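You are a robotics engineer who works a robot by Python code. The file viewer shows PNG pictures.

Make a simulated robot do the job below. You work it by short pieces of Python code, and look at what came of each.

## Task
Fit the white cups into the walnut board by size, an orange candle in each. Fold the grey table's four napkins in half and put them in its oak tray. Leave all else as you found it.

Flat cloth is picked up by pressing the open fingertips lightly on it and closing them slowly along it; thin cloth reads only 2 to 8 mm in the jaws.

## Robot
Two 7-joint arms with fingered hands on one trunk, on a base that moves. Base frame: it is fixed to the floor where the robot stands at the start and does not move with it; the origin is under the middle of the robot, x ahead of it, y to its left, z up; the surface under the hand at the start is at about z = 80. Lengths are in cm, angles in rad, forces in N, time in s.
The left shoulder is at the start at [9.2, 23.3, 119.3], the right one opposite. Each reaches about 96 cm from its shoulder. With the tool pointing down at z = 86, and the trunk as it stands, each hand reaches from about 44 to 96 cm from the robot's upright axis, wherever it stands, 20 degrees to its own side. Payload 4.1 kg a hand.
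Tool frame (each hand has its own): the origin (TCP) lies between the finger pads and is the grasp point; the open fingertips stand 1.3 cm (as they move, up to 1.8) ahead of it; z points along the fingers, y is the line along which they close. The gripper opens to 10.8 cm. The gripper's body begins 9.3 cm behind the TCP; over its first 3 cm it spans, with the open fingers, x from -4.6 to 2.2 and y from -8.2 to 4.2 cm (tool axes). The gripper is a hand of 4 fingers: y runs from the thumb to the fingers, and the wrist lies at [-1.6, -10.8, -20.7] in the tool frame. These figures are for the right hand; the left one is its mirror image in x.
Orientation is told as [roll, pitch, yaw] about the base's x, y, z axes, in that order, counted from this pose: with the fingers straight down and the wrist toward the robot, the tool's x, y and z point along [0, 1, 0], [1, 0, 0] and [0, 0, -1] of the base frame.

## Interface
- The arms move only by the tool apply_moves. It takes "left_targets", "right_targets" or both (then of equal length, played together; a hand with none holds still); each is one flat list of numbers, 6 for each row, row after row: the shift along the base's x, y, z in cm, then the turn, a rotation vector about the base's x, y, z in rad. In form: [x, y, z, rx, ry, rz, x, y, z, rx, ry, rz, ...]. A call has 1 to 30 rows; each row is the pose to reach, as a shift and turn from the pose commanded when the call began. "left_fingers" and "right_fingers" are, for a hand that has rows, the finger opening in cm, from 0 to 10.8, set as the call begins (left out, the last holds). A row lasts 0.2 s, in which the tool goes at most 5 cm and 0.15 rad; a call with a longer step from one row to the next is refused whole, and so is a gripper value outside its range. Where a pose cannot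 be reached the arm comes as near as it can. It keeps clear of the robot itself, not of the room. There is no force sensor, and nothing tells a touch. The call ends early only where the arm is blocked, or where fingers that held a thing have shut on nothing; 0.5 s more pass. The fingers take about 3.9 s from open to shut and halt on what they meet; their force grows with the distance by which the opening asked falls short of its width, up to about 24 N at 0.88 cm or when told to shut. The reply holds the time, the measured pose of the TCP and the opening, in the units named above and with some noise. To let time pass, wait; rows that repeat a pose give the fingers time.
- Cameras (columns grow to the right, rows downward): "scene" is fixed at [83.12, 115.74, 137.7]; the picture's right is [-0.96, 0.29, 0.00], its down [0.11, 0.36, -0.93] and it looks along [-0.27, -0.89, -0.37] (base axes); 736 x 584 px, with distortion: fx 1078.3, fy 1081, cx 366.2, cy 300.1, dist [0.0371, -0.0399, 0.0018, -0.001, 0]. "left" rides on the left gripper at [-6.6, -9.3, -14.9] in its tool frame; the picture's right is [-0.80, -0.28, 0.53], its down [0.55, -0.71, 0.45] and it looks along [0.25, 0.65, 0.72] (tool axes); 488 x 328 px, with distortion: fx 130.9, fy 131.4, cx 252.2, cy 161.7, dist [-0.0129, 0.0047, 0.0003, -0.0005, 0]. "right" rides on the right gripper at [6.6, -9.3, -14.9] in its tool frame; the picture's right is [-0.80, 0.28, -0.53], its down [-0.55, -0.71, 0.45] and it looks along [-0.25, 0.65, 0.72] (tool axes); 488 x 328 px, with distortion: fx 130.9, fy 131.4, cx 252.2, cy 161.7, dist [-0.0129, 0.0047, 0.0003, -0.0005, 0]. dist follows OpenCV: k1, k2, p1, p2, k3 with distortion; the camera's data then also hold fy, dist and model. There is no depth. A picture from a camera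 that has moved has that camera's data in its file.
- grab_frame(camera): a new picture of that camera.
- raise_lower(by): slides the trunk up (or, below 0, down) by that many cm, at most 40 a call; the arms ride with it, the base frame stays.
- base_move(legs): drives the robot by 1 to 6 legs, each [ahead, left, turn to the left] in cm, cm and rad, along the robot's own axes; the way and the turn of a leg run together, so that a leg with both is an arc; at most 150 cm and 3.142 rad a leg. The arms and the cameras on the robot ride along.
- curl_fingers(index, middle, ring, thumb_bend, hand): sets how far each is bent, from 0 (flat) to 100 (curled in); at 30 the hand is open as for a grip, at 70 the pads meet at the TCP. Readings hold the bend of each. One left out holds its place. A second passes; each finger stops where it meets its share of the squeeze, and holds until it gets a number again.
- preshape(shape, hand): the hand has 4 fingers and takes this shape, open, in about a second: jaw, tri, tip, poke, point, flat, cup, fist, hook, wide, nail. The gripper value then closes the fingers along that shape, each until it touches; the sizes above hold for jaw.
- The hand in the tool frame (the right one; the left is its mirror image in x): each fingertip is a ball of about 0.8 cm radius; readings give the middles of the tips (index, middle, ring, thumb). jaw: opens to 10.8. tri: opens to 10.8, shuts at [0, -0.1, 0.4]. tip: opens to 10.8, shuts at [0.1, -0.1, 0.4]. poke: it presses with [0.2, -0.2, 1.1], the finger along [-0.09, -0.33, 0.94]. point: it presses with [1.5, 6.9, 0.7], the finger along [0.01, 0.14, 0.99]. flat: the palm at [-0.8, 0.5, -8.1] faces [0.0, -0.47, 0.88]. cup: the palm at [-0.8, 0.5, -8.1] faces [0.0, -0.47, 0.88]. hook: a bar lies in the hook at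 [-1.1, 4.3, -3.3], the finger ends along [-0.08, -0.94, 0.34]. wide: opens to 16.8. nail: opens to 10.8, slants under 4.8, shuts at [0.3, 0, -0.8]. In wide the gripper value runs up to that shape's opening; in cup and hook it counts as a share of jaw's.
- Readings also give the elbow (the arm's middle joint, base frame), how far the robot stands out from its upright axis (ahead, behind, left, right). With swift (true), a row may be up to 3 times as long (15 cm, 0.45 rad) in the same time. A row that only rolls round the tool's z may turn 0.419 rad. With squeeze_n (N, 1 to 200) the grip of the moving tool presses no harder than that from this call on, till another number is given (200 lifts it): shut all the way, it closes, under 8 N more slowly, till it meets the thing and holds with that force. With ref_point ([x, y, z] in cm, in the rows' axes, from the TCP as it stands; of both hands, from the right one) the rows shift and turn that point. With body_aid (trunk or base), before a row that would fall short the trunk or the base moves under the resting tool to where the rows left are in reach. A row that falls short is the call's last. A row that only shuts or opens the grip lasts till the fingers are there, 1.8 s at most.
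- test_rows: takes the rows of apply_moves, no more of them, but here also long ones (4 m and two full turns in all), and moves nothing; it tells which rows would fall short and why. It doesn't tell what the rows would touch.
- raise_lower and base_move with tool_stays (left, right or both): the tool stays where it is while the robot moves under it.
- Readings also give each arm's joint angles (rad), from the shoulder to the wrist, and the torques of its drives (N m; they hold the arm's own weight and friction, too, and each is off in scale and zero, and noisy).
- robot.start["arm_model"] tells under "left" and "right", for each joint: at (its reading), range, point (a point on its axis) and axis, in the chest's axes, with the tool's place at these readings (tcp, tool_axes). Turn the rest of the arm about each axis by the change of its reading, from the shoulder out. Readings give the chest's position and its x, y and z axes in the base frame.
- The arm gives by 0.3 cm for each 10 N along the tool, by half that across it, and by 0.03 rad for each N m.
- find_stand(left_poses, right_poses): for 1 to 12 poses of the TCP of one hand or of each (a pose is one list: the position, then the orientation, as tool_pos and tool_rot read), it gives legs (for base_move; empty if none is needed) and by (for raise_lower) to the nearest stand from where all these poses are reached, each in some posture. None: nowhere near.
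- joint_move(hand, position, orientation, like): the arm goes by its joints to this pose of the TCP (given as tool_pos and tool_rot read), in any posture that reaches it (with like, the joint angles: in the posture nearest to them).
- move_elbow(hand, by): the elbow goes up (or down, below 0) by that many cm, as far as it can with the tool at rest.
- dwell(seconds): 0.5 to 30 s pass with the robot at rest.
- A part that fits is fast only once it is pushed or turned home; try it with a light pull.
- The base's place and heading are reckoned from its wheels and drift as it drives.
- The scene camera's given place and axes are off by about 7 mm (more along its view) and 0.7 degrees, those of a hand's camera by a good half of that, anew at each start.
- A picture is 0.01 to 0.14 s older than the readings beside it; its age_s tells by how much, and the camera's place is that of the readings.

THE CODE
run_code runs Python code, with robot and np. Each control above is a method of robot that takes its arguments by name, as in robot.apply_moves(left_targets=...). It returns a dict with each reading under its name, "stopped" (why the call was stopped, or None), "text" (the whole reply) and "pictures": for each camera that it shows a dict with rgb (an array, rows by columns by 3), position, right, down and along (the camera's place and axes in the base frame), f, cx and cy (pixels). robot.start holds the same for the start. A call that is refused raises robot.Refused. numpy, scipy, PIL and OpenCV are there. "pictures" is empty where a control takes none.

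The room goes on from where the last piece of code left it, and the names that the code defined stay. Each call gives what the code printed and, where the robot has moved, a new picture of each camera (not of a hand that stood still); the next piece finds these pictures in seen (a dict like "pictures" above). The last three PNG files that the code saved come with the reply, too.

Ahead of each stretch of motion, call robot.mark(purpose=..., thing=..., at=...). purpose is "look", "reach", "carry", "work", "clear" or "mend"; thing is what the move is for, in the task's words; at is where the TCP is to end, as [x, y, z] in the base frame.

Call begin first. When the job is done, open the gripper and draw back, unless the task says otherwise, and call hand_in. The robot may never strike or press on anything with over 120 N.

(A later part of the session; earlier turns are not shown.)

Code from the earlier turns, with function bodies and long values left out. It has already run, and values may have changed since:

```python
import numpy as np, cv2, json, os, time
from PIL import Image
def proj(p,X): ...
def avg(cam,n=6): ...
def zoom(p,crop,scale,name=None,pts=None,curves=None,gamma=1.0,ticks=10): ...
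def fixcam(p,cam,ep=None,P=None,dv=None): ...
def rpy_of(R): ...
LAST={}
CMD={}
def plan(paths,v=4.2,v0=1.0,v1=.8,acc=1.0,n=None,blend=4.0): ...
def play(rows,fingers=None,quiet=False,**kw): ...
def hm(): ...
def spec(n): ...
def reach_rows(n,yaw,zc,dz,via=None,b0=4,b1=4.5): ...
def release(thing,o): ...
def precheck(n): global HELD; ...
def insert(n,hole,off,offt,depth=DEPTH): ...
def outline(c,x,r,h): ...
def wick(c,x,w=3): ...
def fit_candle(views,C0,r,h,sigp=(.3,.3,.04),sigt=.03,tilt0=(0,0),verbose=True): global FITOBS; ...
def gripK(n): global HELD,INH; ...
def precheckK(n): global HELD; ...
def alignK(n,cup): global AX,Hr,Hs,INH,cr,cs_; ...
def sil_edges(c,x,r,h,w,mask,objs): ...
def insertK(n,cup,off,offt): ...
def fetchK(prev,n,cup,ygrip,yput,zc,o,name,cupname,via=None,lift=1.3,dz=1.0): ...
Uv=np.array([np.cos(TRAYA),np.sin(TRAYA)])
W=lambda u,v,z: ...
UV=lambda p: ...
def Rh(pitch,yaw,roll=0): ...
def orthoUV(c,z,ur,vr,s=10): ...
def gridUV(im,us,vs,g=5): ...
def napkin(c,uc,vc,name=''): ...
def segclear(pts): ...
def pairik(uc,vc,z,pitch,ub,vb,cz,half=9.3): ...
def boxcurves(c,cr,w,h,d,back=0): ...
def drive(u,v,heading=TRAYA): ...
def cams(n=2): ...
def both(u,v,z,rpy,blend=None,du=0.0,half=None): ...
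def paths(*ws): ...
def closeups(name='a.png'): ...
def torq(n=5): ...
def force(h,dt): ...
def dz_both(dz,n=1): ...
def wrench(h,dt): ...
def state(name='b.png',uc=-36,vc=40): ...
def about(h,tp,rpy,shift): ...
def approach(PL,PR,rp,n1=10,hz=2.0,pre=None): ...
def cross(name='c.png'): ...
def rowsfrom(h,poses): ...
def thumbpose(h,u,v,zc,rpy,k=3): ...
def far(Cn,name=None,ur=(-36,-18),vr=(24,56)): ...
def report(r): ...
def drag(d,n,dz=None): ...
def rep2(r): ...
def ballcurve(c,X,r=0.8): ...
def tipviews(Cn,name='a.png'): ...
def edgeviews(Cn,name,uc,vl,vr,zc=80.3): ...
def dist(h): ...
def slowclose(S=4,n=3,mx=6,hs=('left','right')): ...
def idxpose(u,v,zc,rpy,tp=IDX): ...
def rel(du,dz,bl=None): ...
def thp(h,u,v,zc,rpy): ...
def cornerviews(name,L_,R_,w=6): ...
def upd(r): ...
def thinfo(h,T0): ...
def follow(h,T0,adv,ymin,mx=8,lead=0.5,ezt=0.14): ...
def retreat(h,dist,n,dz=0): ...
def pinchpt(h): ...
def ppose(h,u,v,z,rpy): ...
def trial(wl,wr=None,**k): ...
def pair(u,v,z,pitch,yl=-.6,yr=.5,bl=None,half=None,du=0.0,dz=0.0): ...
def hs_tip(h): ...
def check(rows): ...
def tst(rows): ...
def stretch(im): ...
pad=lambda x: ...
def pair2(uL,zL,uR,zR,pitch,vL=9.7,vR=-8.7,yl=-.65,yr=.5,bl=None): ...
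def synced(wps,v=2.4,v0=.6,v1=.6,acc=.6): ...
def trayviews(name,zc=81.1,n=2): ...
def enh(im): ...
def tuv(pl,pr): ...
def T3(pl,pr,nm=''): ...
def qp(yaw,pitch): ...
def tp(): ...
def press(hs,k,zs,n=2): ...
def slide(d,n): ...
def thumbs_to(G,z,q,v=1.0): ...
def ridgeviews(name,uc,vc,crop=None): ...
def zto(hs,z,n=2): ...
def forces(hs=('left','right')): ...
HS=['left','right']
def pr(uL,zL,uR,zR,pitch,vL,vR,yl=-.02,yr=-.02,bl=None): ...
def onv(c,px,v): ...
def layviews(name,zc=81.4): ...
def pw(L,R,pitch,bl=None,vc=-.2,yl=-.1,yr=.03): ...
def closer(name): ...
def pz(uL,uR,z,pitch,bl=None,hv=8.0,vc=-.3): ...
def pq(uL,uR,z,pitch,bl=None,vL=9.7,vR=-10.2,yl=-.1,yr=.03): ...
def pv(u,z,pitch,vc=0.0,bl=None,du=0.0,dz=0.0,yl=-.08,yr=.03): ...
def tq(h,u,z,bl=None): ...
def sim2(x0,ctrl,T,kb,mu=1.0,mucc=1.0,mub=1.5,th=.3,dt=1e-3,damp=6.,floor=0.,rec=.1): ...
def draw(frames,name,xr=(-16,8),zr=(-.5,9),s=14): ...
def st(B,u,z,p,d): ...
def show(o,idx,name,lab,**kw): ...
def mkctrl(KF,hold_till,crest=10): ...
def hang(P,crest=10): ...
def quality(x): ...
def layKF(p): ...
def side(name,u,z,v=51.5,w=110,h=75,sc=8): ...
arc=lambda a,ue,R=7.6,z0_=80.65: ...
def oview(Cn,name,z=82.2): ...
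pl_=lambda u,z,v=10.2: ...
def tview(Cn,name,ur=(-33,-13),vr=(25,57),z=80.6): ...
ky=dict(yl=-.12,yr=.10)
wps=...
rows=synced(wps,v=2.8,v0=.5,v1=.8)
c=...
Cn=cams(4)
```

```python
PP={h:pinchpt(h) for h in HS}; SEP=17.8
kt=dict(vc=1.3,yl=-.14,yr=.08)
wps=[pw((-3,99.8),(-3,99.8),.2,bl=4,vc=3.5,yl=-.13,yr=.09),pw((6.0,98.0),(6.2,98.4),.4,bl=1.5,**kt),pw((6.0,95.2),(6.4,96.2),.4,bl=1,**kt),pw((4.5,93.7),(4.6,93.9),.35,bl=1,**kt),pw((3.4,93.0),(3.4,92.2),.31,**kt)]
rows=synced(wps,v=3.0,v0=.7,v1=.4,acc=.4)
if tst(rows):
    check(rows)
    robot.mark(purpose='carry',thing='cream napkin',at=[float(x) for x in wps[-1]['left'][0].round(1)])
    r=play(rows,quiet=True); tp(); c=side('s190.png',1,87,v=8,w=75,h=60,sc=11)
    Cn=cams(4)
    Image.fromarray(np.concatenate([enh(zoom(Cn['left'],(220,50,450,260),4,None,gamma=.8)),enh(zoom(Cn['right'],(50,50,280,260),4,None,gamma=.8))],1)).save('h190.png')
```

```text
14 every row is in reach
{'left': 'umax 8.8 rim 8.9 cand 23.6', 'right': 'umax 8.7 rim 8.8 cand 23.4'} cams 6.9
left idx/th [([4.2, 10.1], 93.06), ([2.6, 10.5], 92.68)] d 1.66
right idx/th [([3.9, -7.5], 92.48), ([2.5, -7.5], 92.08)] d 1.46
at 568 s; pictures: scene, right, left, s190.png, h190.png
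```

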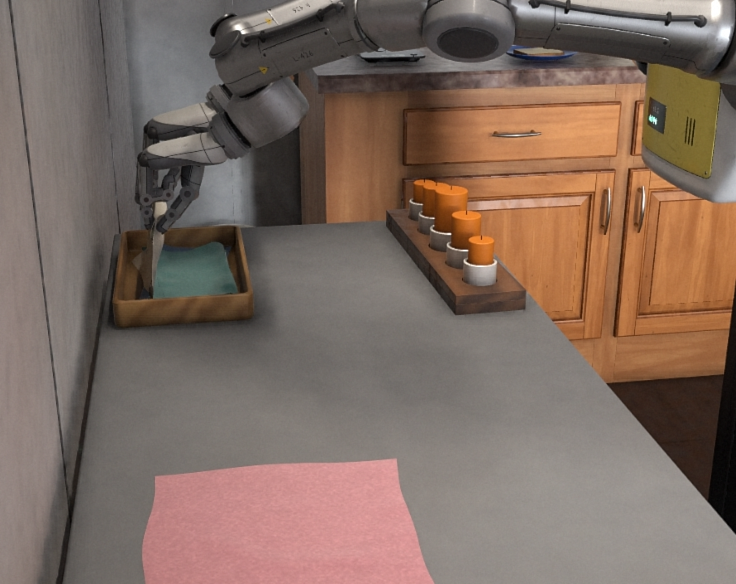

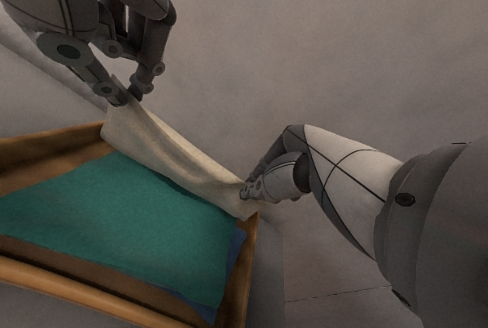

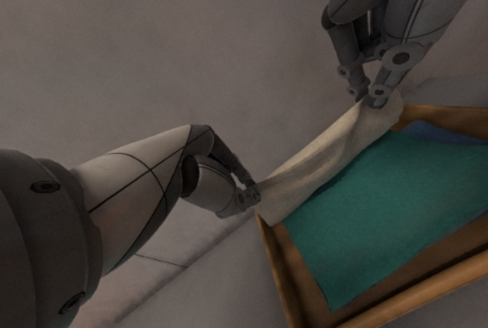

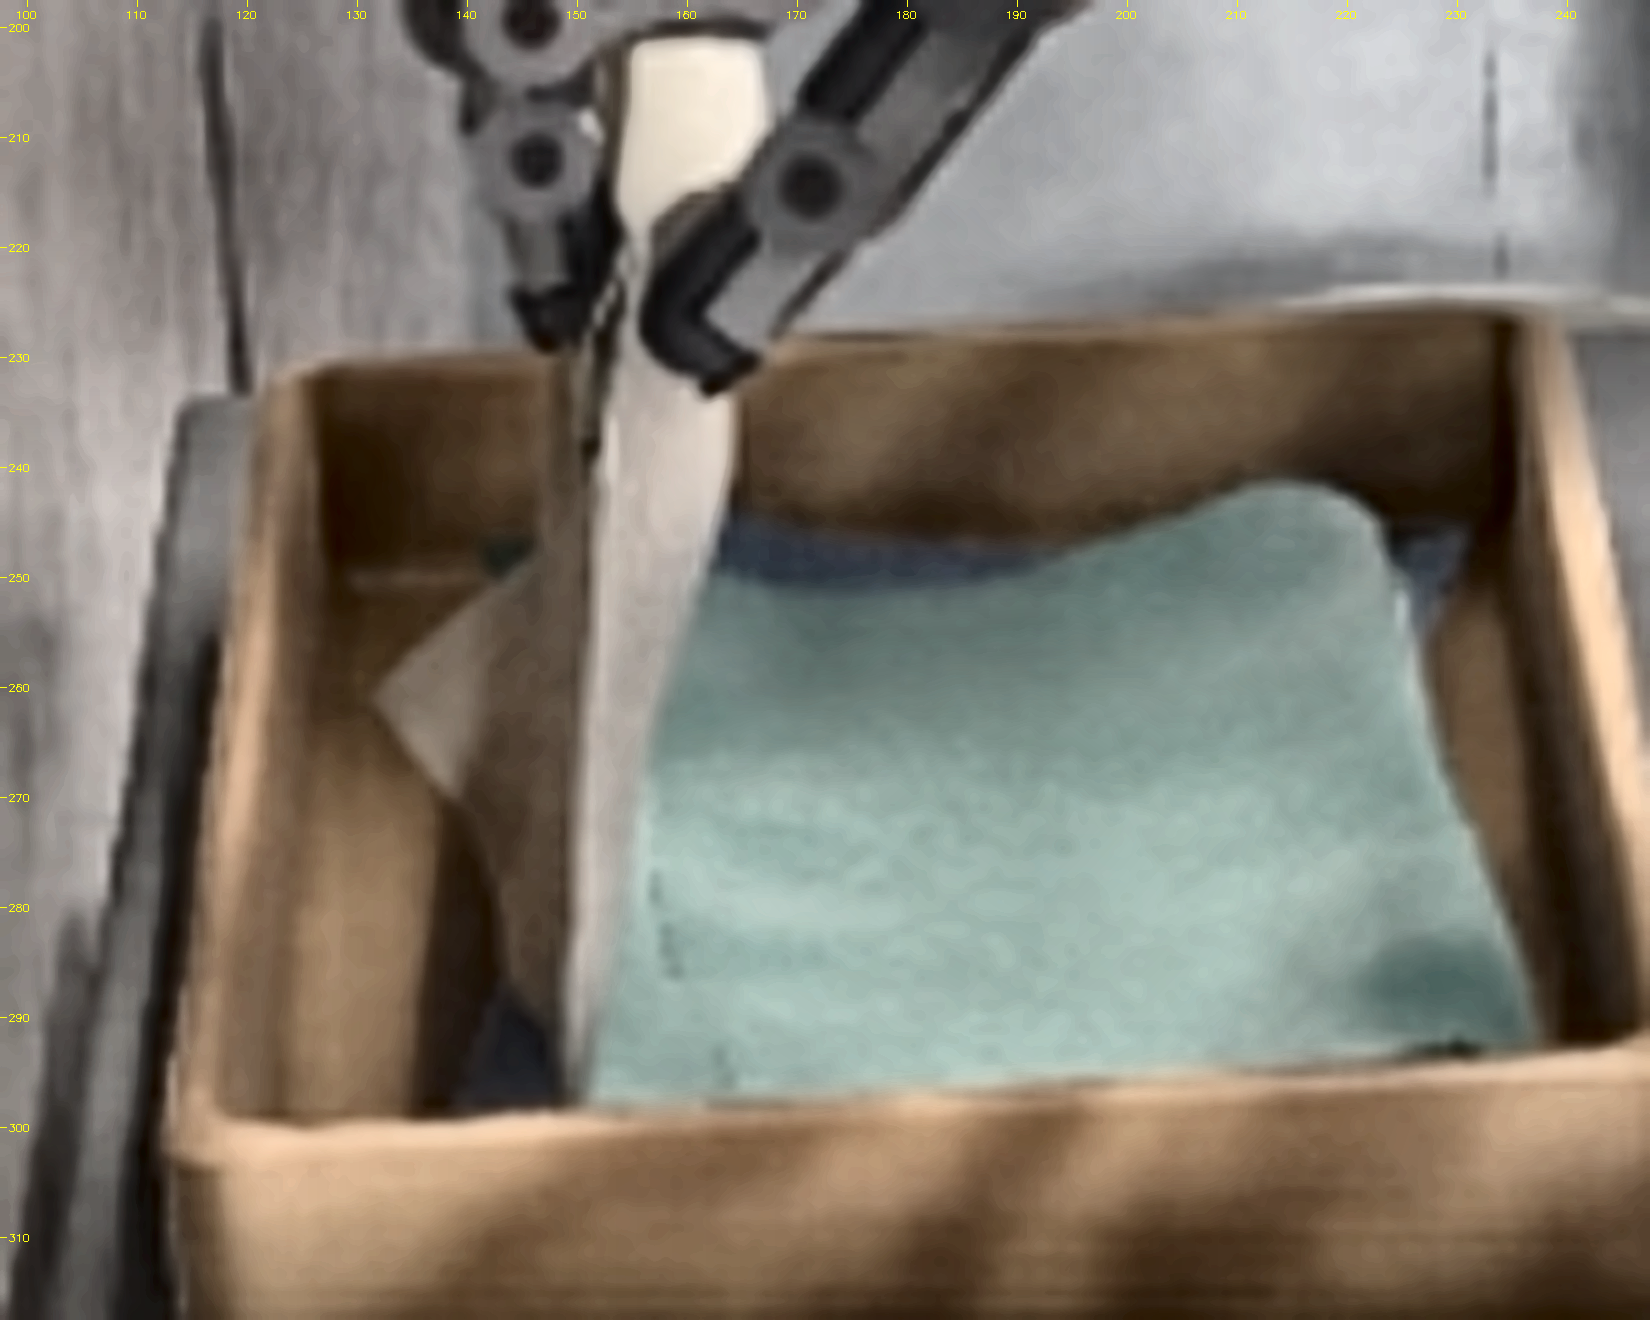

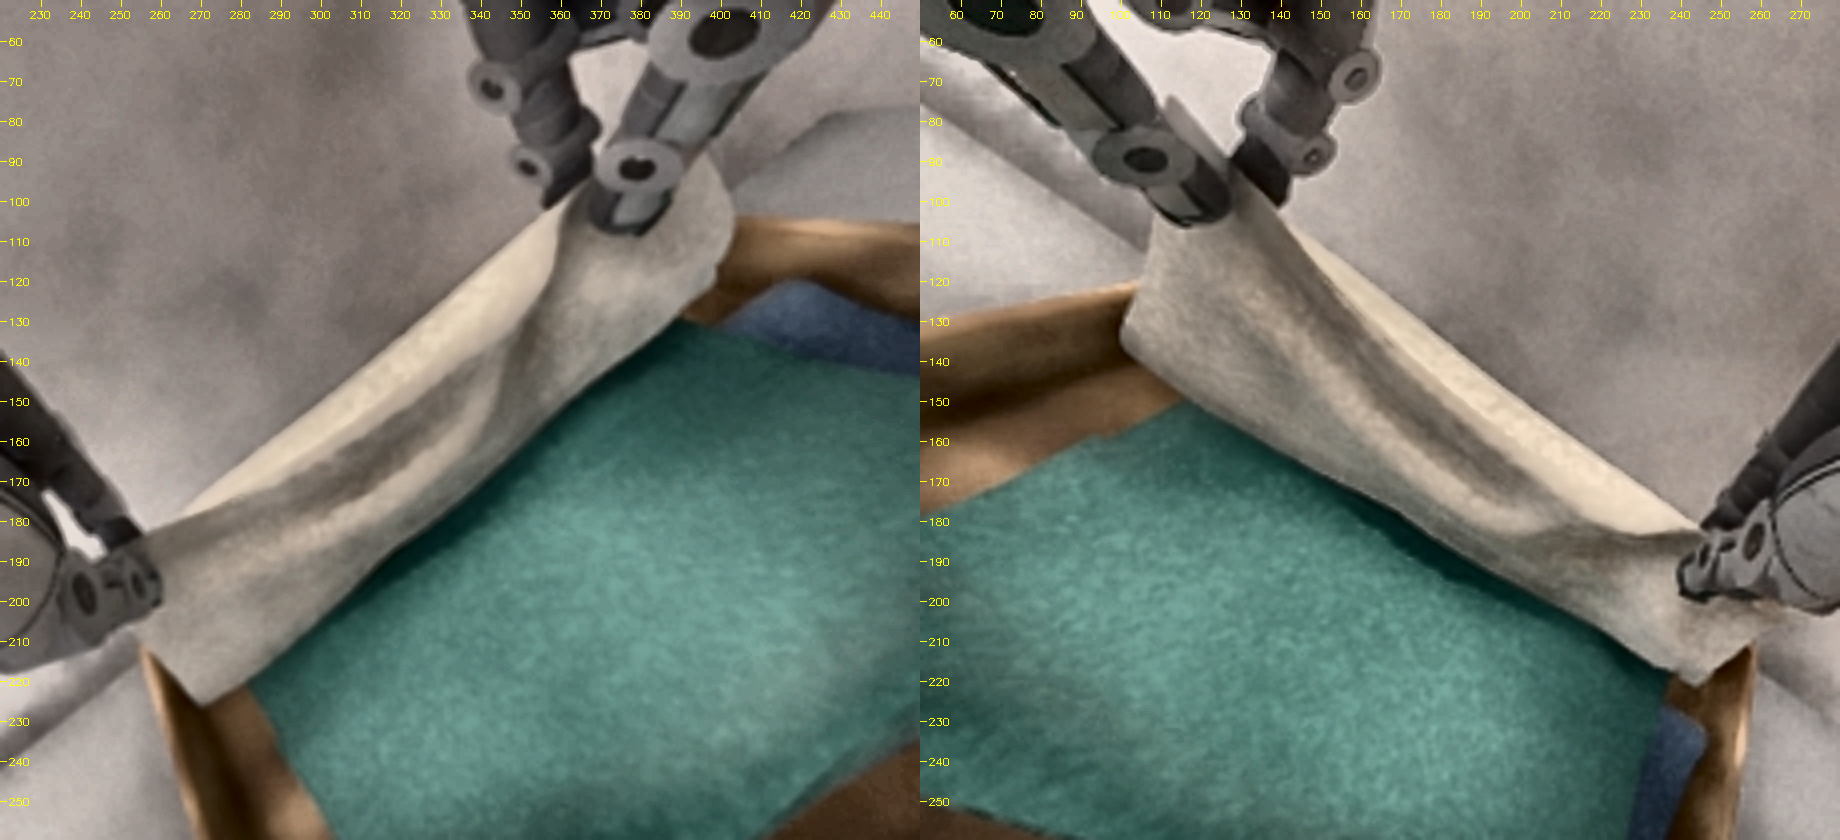

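```python
PP={h:pinchpt(h) for h in HS}
rows=synced([pw((3.4,93.1),(4.6,92.6),.33,**kt)],v=.8,v0=.5,v1=.4); r=play(rows,quiet=True)
wps=[pw((3.0,91.9),(4.3,91.2),.31,bl=.5,**kt),pw((1.4,90.7),(2.8,90.1),.27,bl=.8,**kt),pw((-.3,88.9),(1.3,88.5),.22,bl=.8,**kt),pw((-1.6,87.2),(.3,87.0),.18,bl=.8,**kt),pw((-2.6,85.7),(-.5,85.7),.15,**kt)]
rows=synced(wps,v=1.3,v0=.5,v1=.4)
if tst(rows):
    check(rows)
    r=play(rows,quiet=True); tp(); c=side('s191.png',0,85,v=8,w=75,h=60,sc=11)
    Cn=cams(4); oview(Cn,'o191.png',82.8)
```

```text
9 every row is in reach
{'left': 'umax 6.5 rim 3.8 cand 19.2', 'right': 'umax 7.4 rim 5.4 cand 20.7'} cams 7.1
left idx/th [([-1.8, 10.0], 85.69), ([-3.4, 10.3], 85.53)] d 1.61
right idx/th [([0.2, -7.7], 85.77), ([-1.3, -7.7], 85.6)] d 1.46
at 572 s; pictures: scene, right, left, s191.png, o191.png
```

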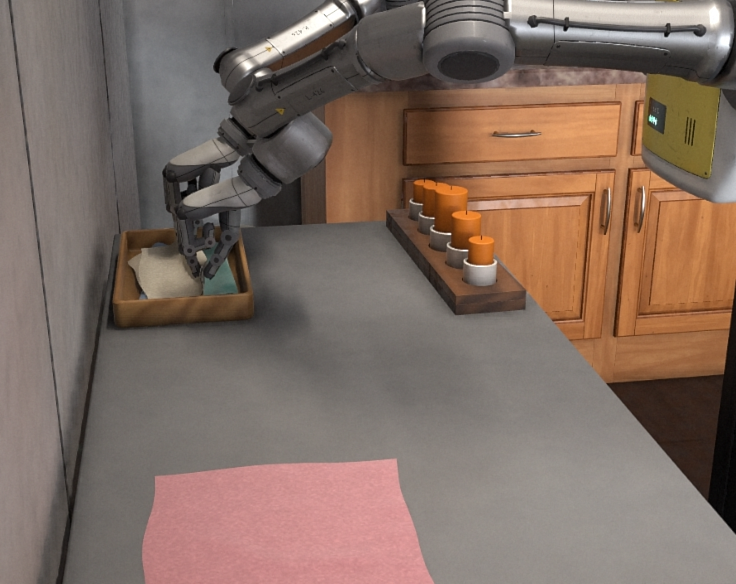

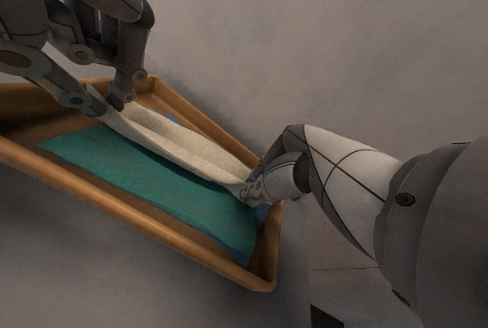

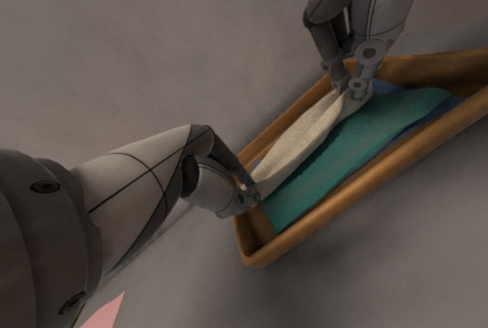

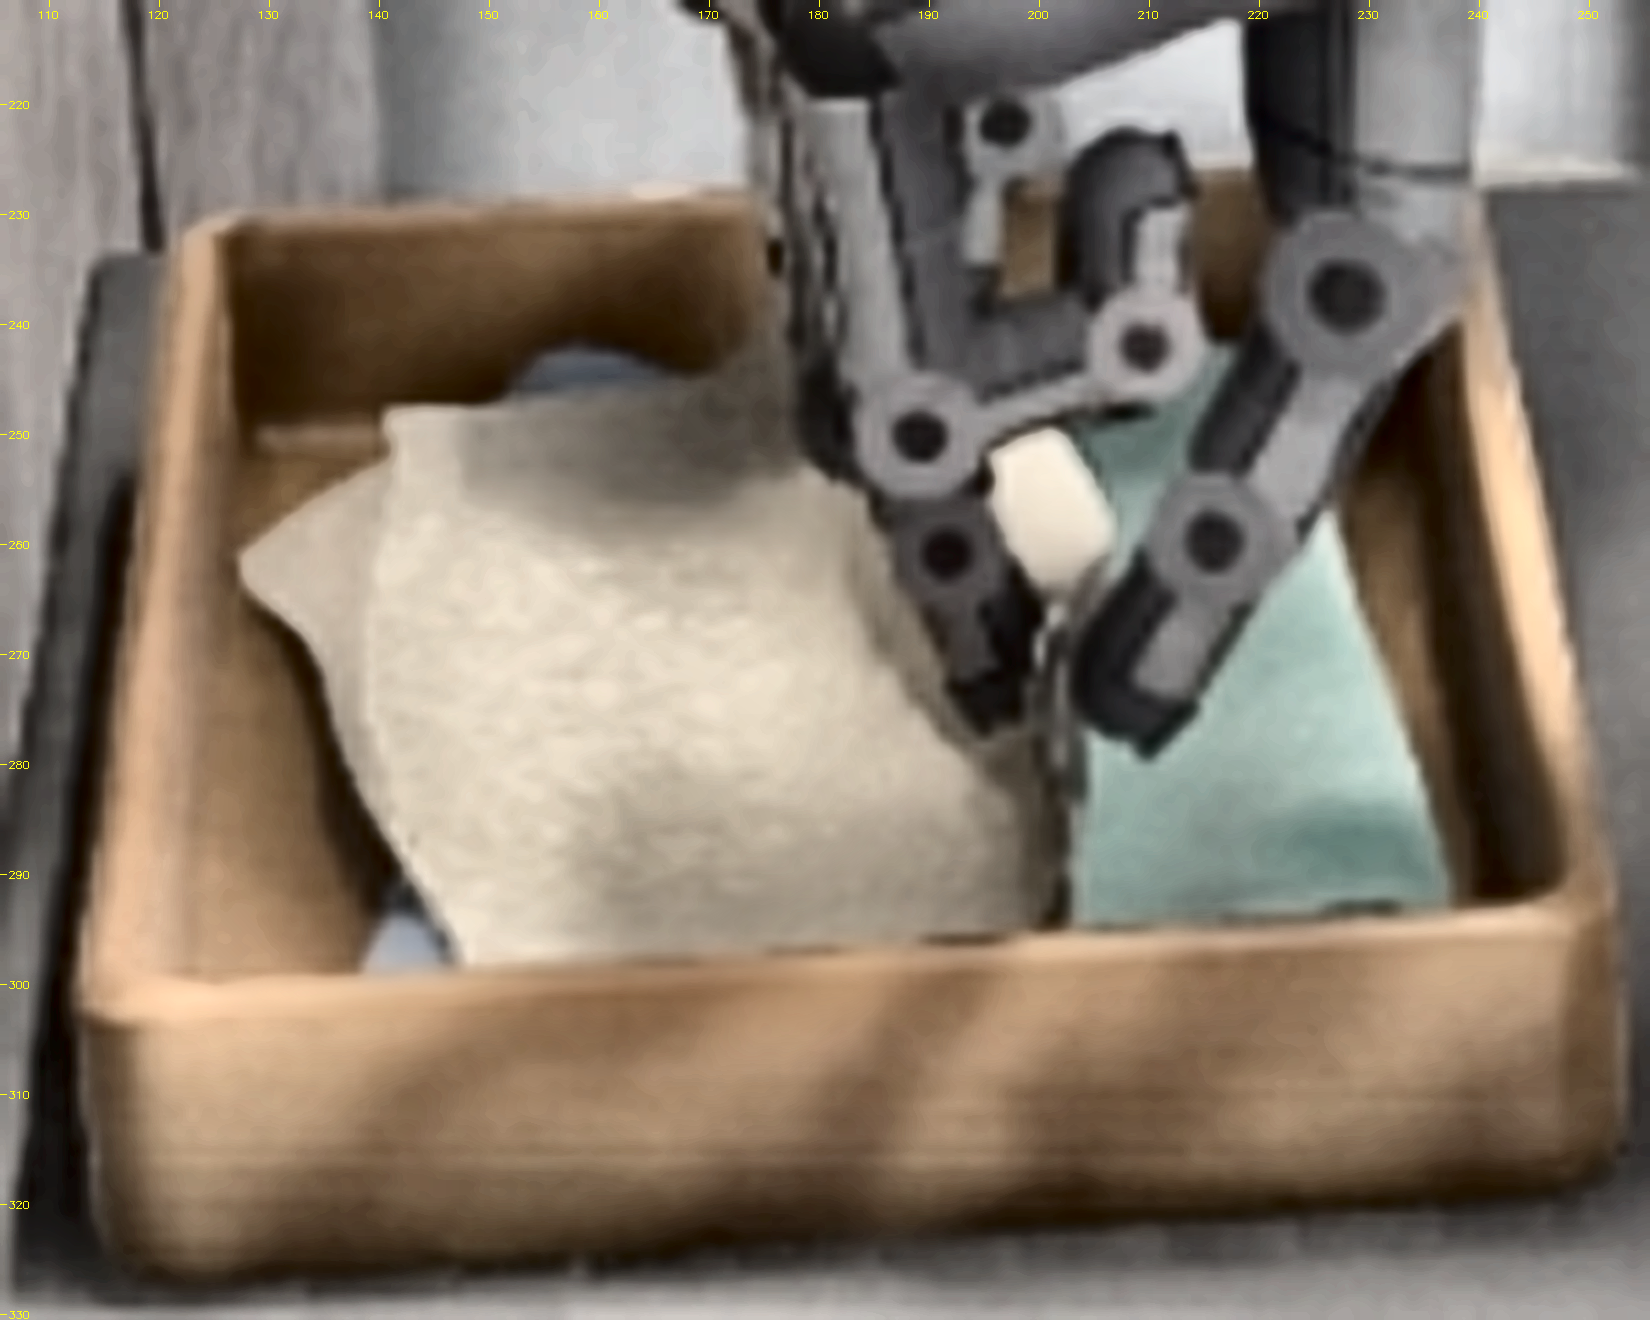

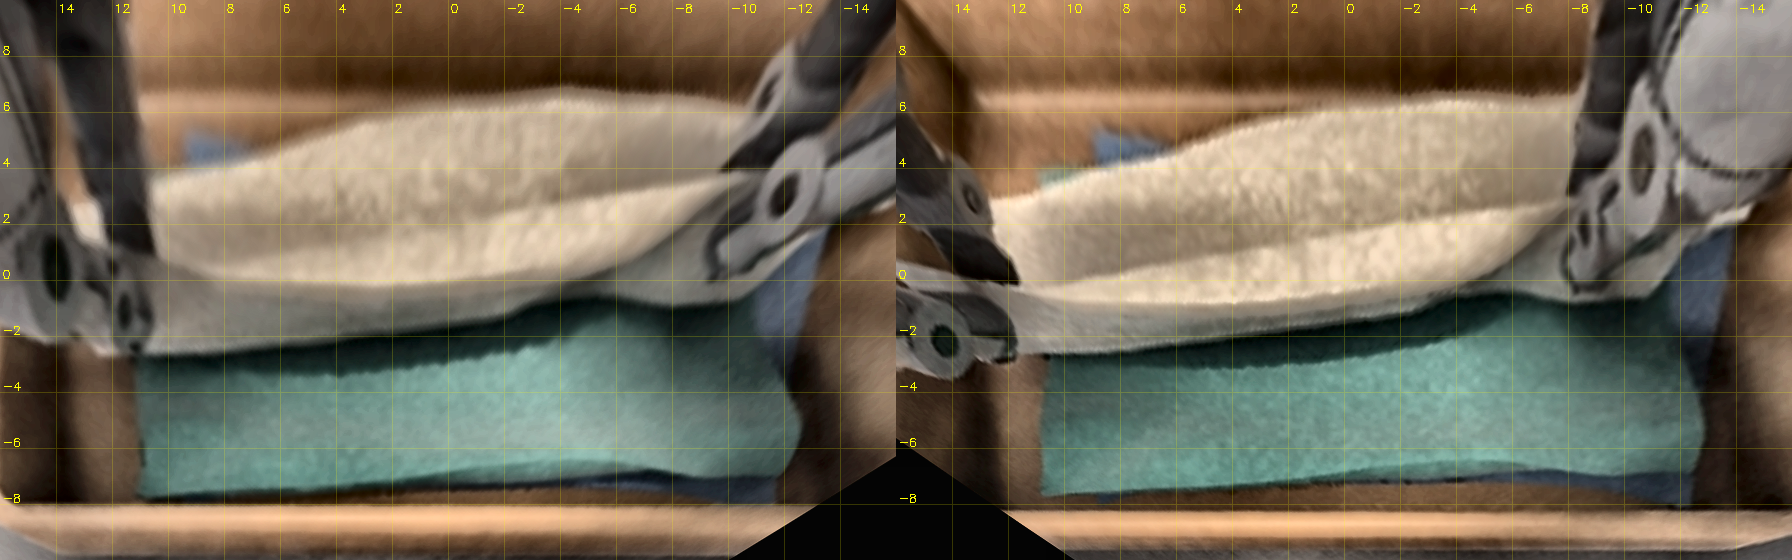

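```python
r=play(slide({'left':(0,0,-.3),'right':(-1.3,0,-.3)},3),quiet=True)
c=side('s192.png',0,85,v=8,w=75,h=60,sc=8)
robot.mark(purpose='clear',thing='cream napkin',at=[float(x) for x in (CMD['left'][0]+np.r_[-.4*Uv,0]).round(1)])
r=play(slide({'left':(-.3,0,.1),'right':(-.8,0,0)},4),{'left':4.5,'right':4.5},quiet=True,squeeze_n=200); tp(); c=side('s193.png',0,85,v=8,w=75,h=60,sc=11)
Cn=cams(4); oview(Cn,'o193.png',82.8)
```

```text
left idx/th [([0.3, 9.9], 85.73), ([-5.7, 11.0], 85.06)] d 6.04
right idx/th [([0.4, -7.6], 85.9), ([-5.8, -8.4], 85.07)] d 6.25
at 574 s; pictures: scene, right, left, s192.png, s193.png, o193.png
```

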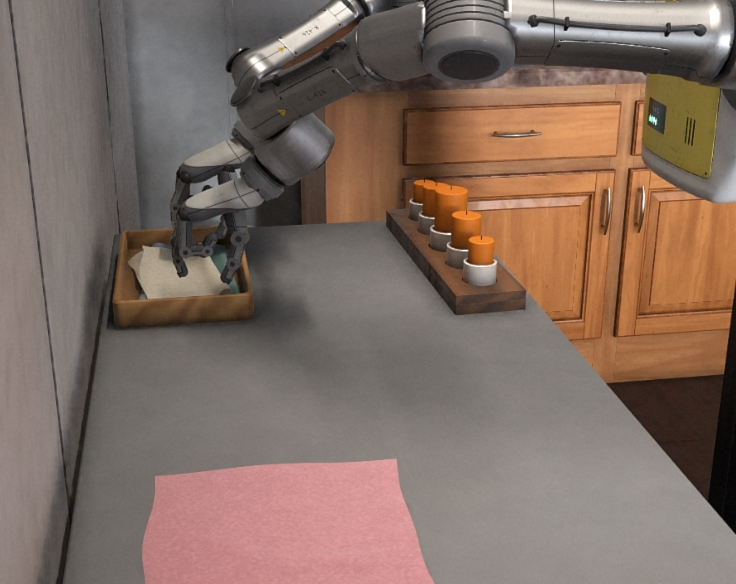

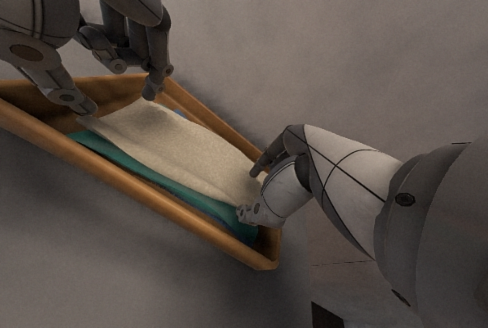

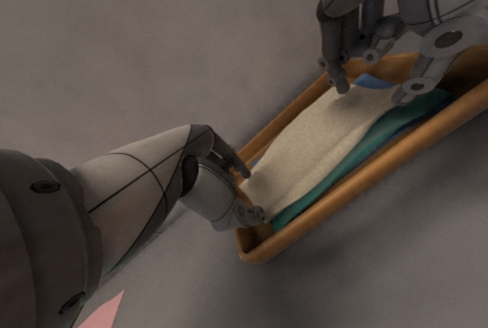

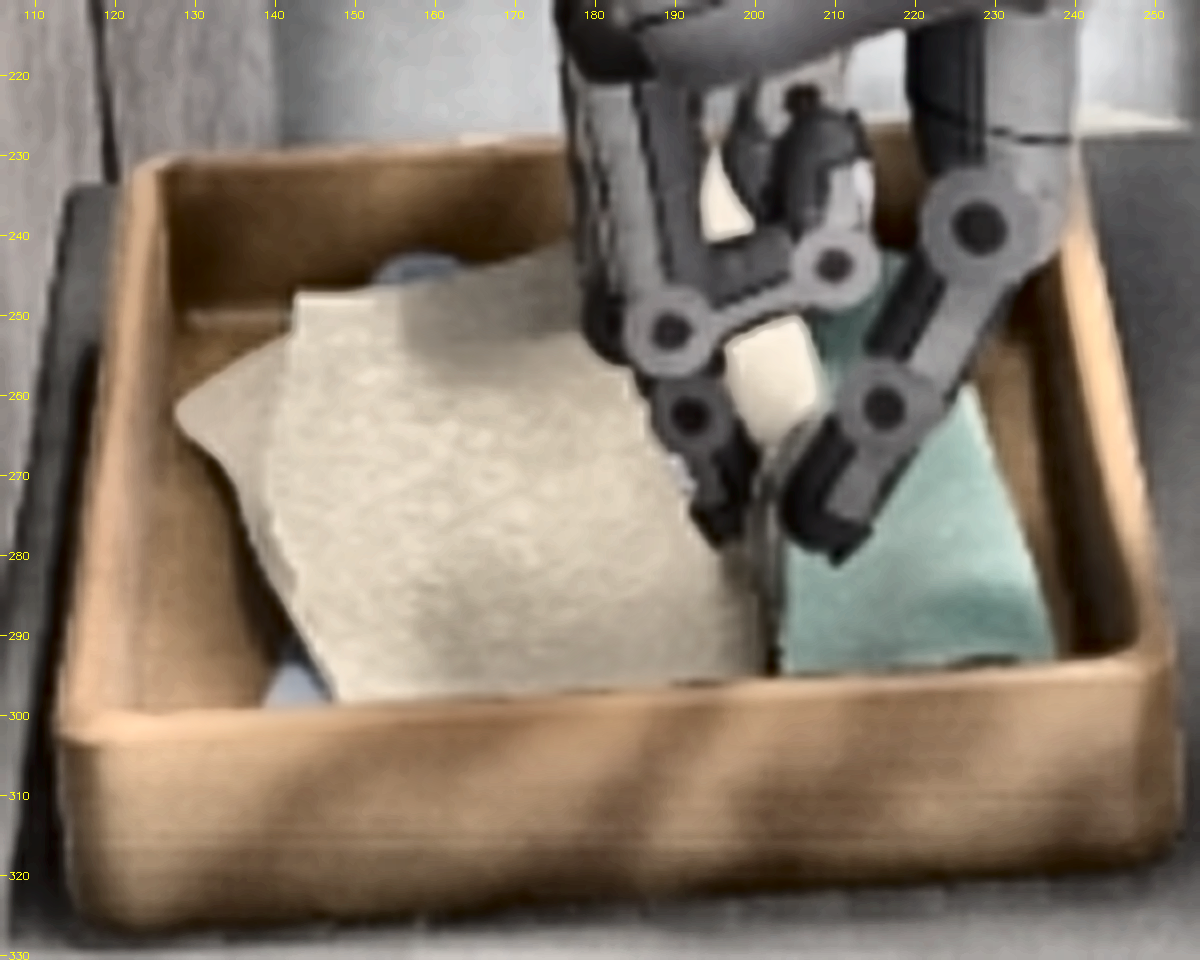

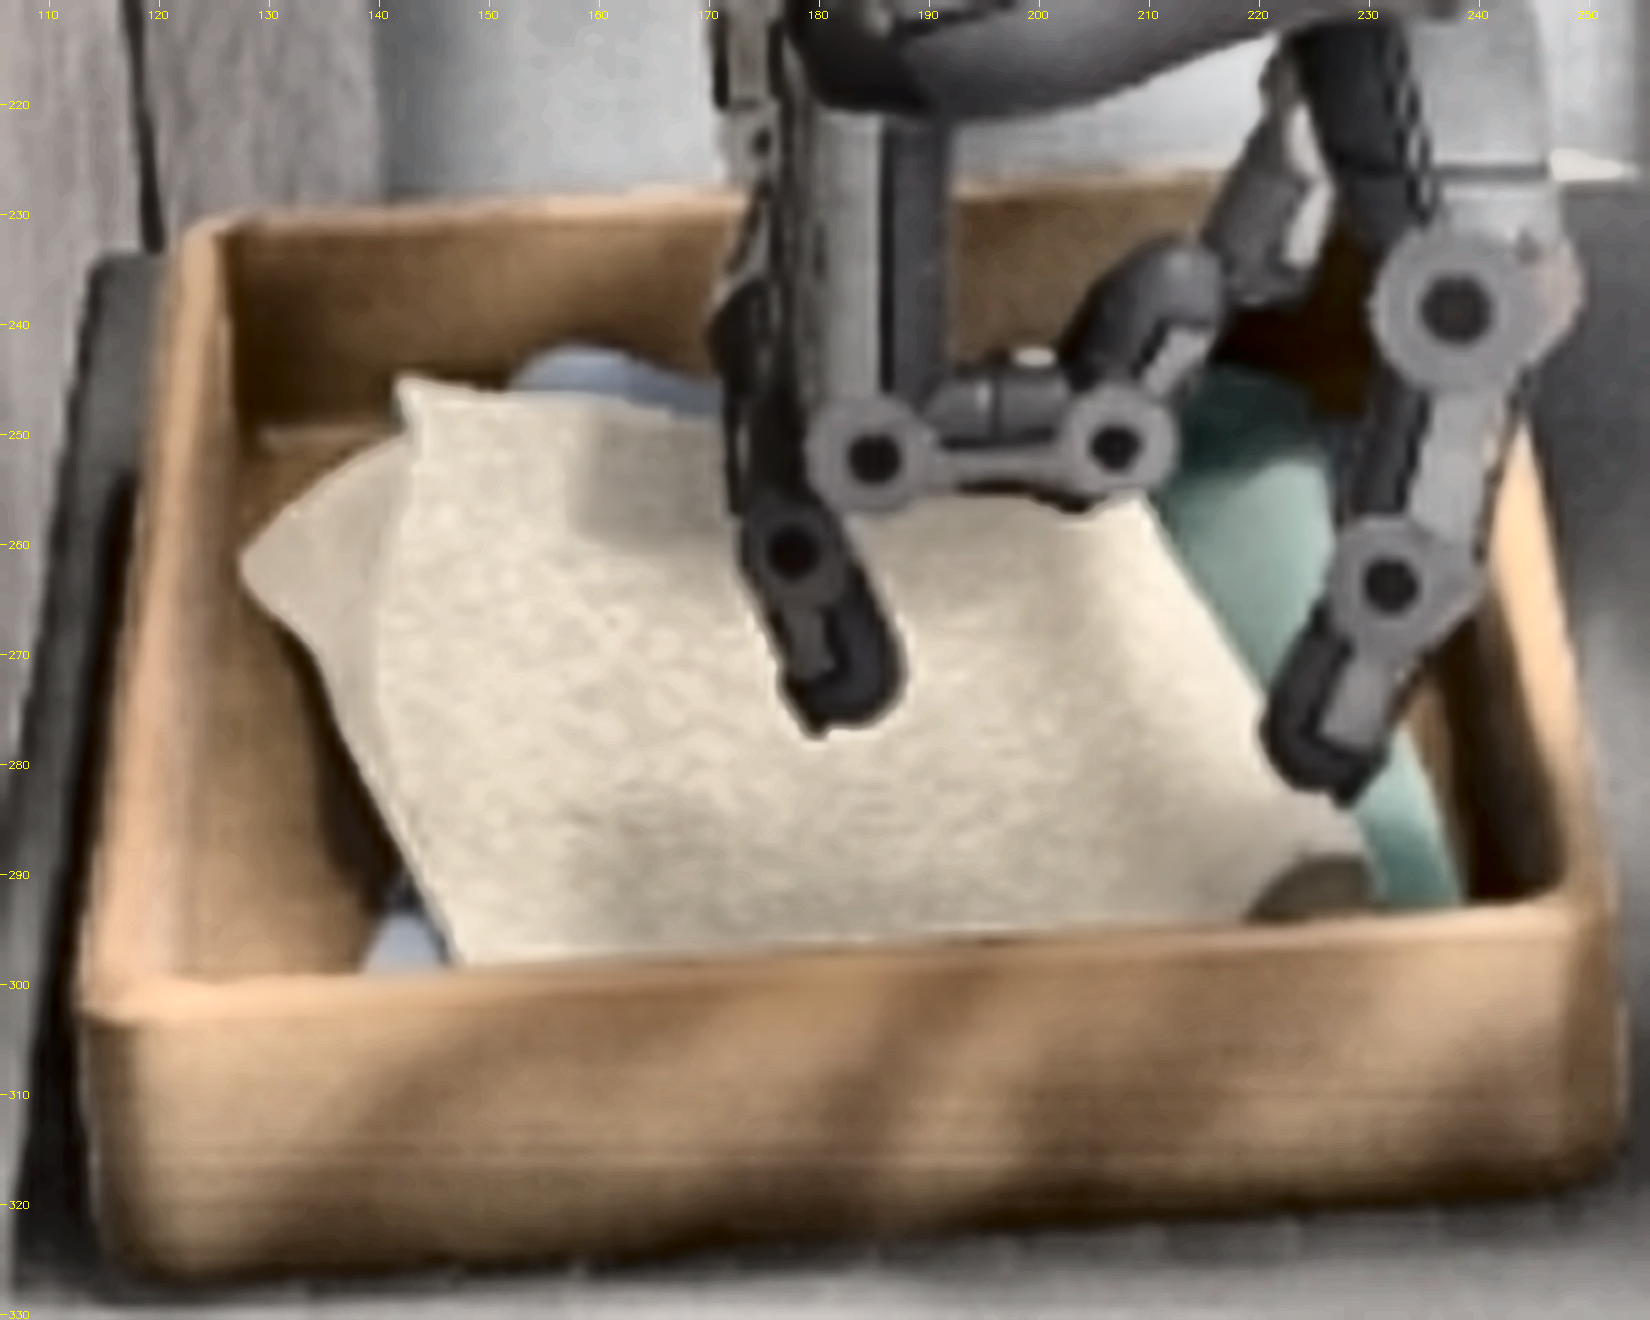

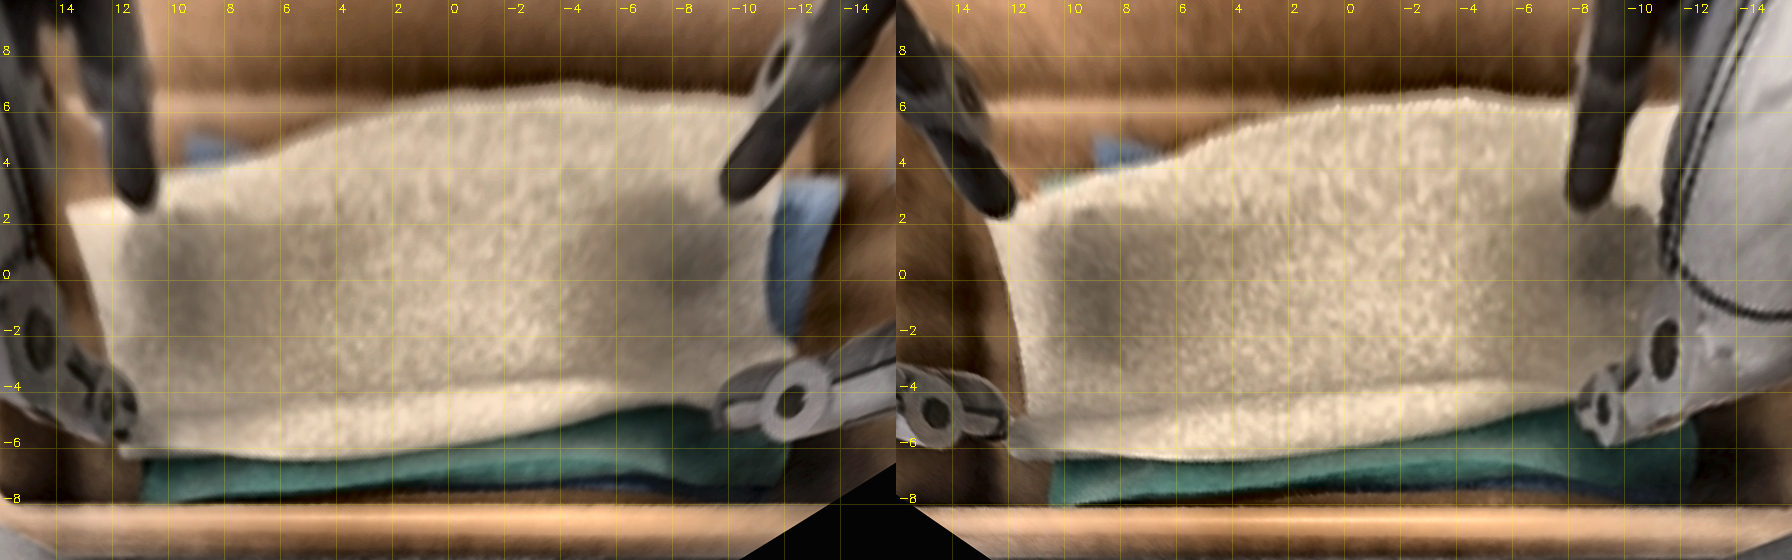

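```python
qH={'left':qp(-.05,.02),'right':qp(.04,.02)}
P={'left':[(CMD['left'][0]+np.r_[-.5*Uv,5],rpy_of(CMD['left'][1]),2.5),(W(-10,33,94),qH['left'])],'right':[(CMD['right'][0]+np.r_[-.5*Uv,5],rpy_of(CMD['right'][1]),2.5),(W(-10,12.6,94),qH['right'])]}
rows=plan(P,v=3.8,v0=.7,v1=.8)
if tst(rows):
    check(rows)
    robot.mark(purpose='reach',thing='pink napkin',at=[float(x) for x in W(-9,79,82).round(1)])
    r=play(rows,{'left':6,'right':6},quiet=True)
    Cn=cams(6); oview(Cn,'o194.png',82.6)
    Image.fromarray(np.concatenate([enh(zoom(Cn['left'],(290,50,450,190),6,None,gamma=.9)),enh(zoom(Cn['right'],(170,120,330,260),6,None,gamma=.9))],1)).save('h194.png')
    c=fixcam(avg('scene',8),'scene'); Image.fromarray(enh(zoom(c,(118,228,248,306),10,None,gamma=1.0,ticks=10))).save('s194.png')
```

```text
10 every row is in reach
{'left': 'umax 1.2 rim 4.3 cand 19.4', 'right': 'umax 1.1 rim 4.4 cand 19.2'} cams 7.0
at 577 s; pictures: scene, right, left, o194.png, h194.png, s194.png
```

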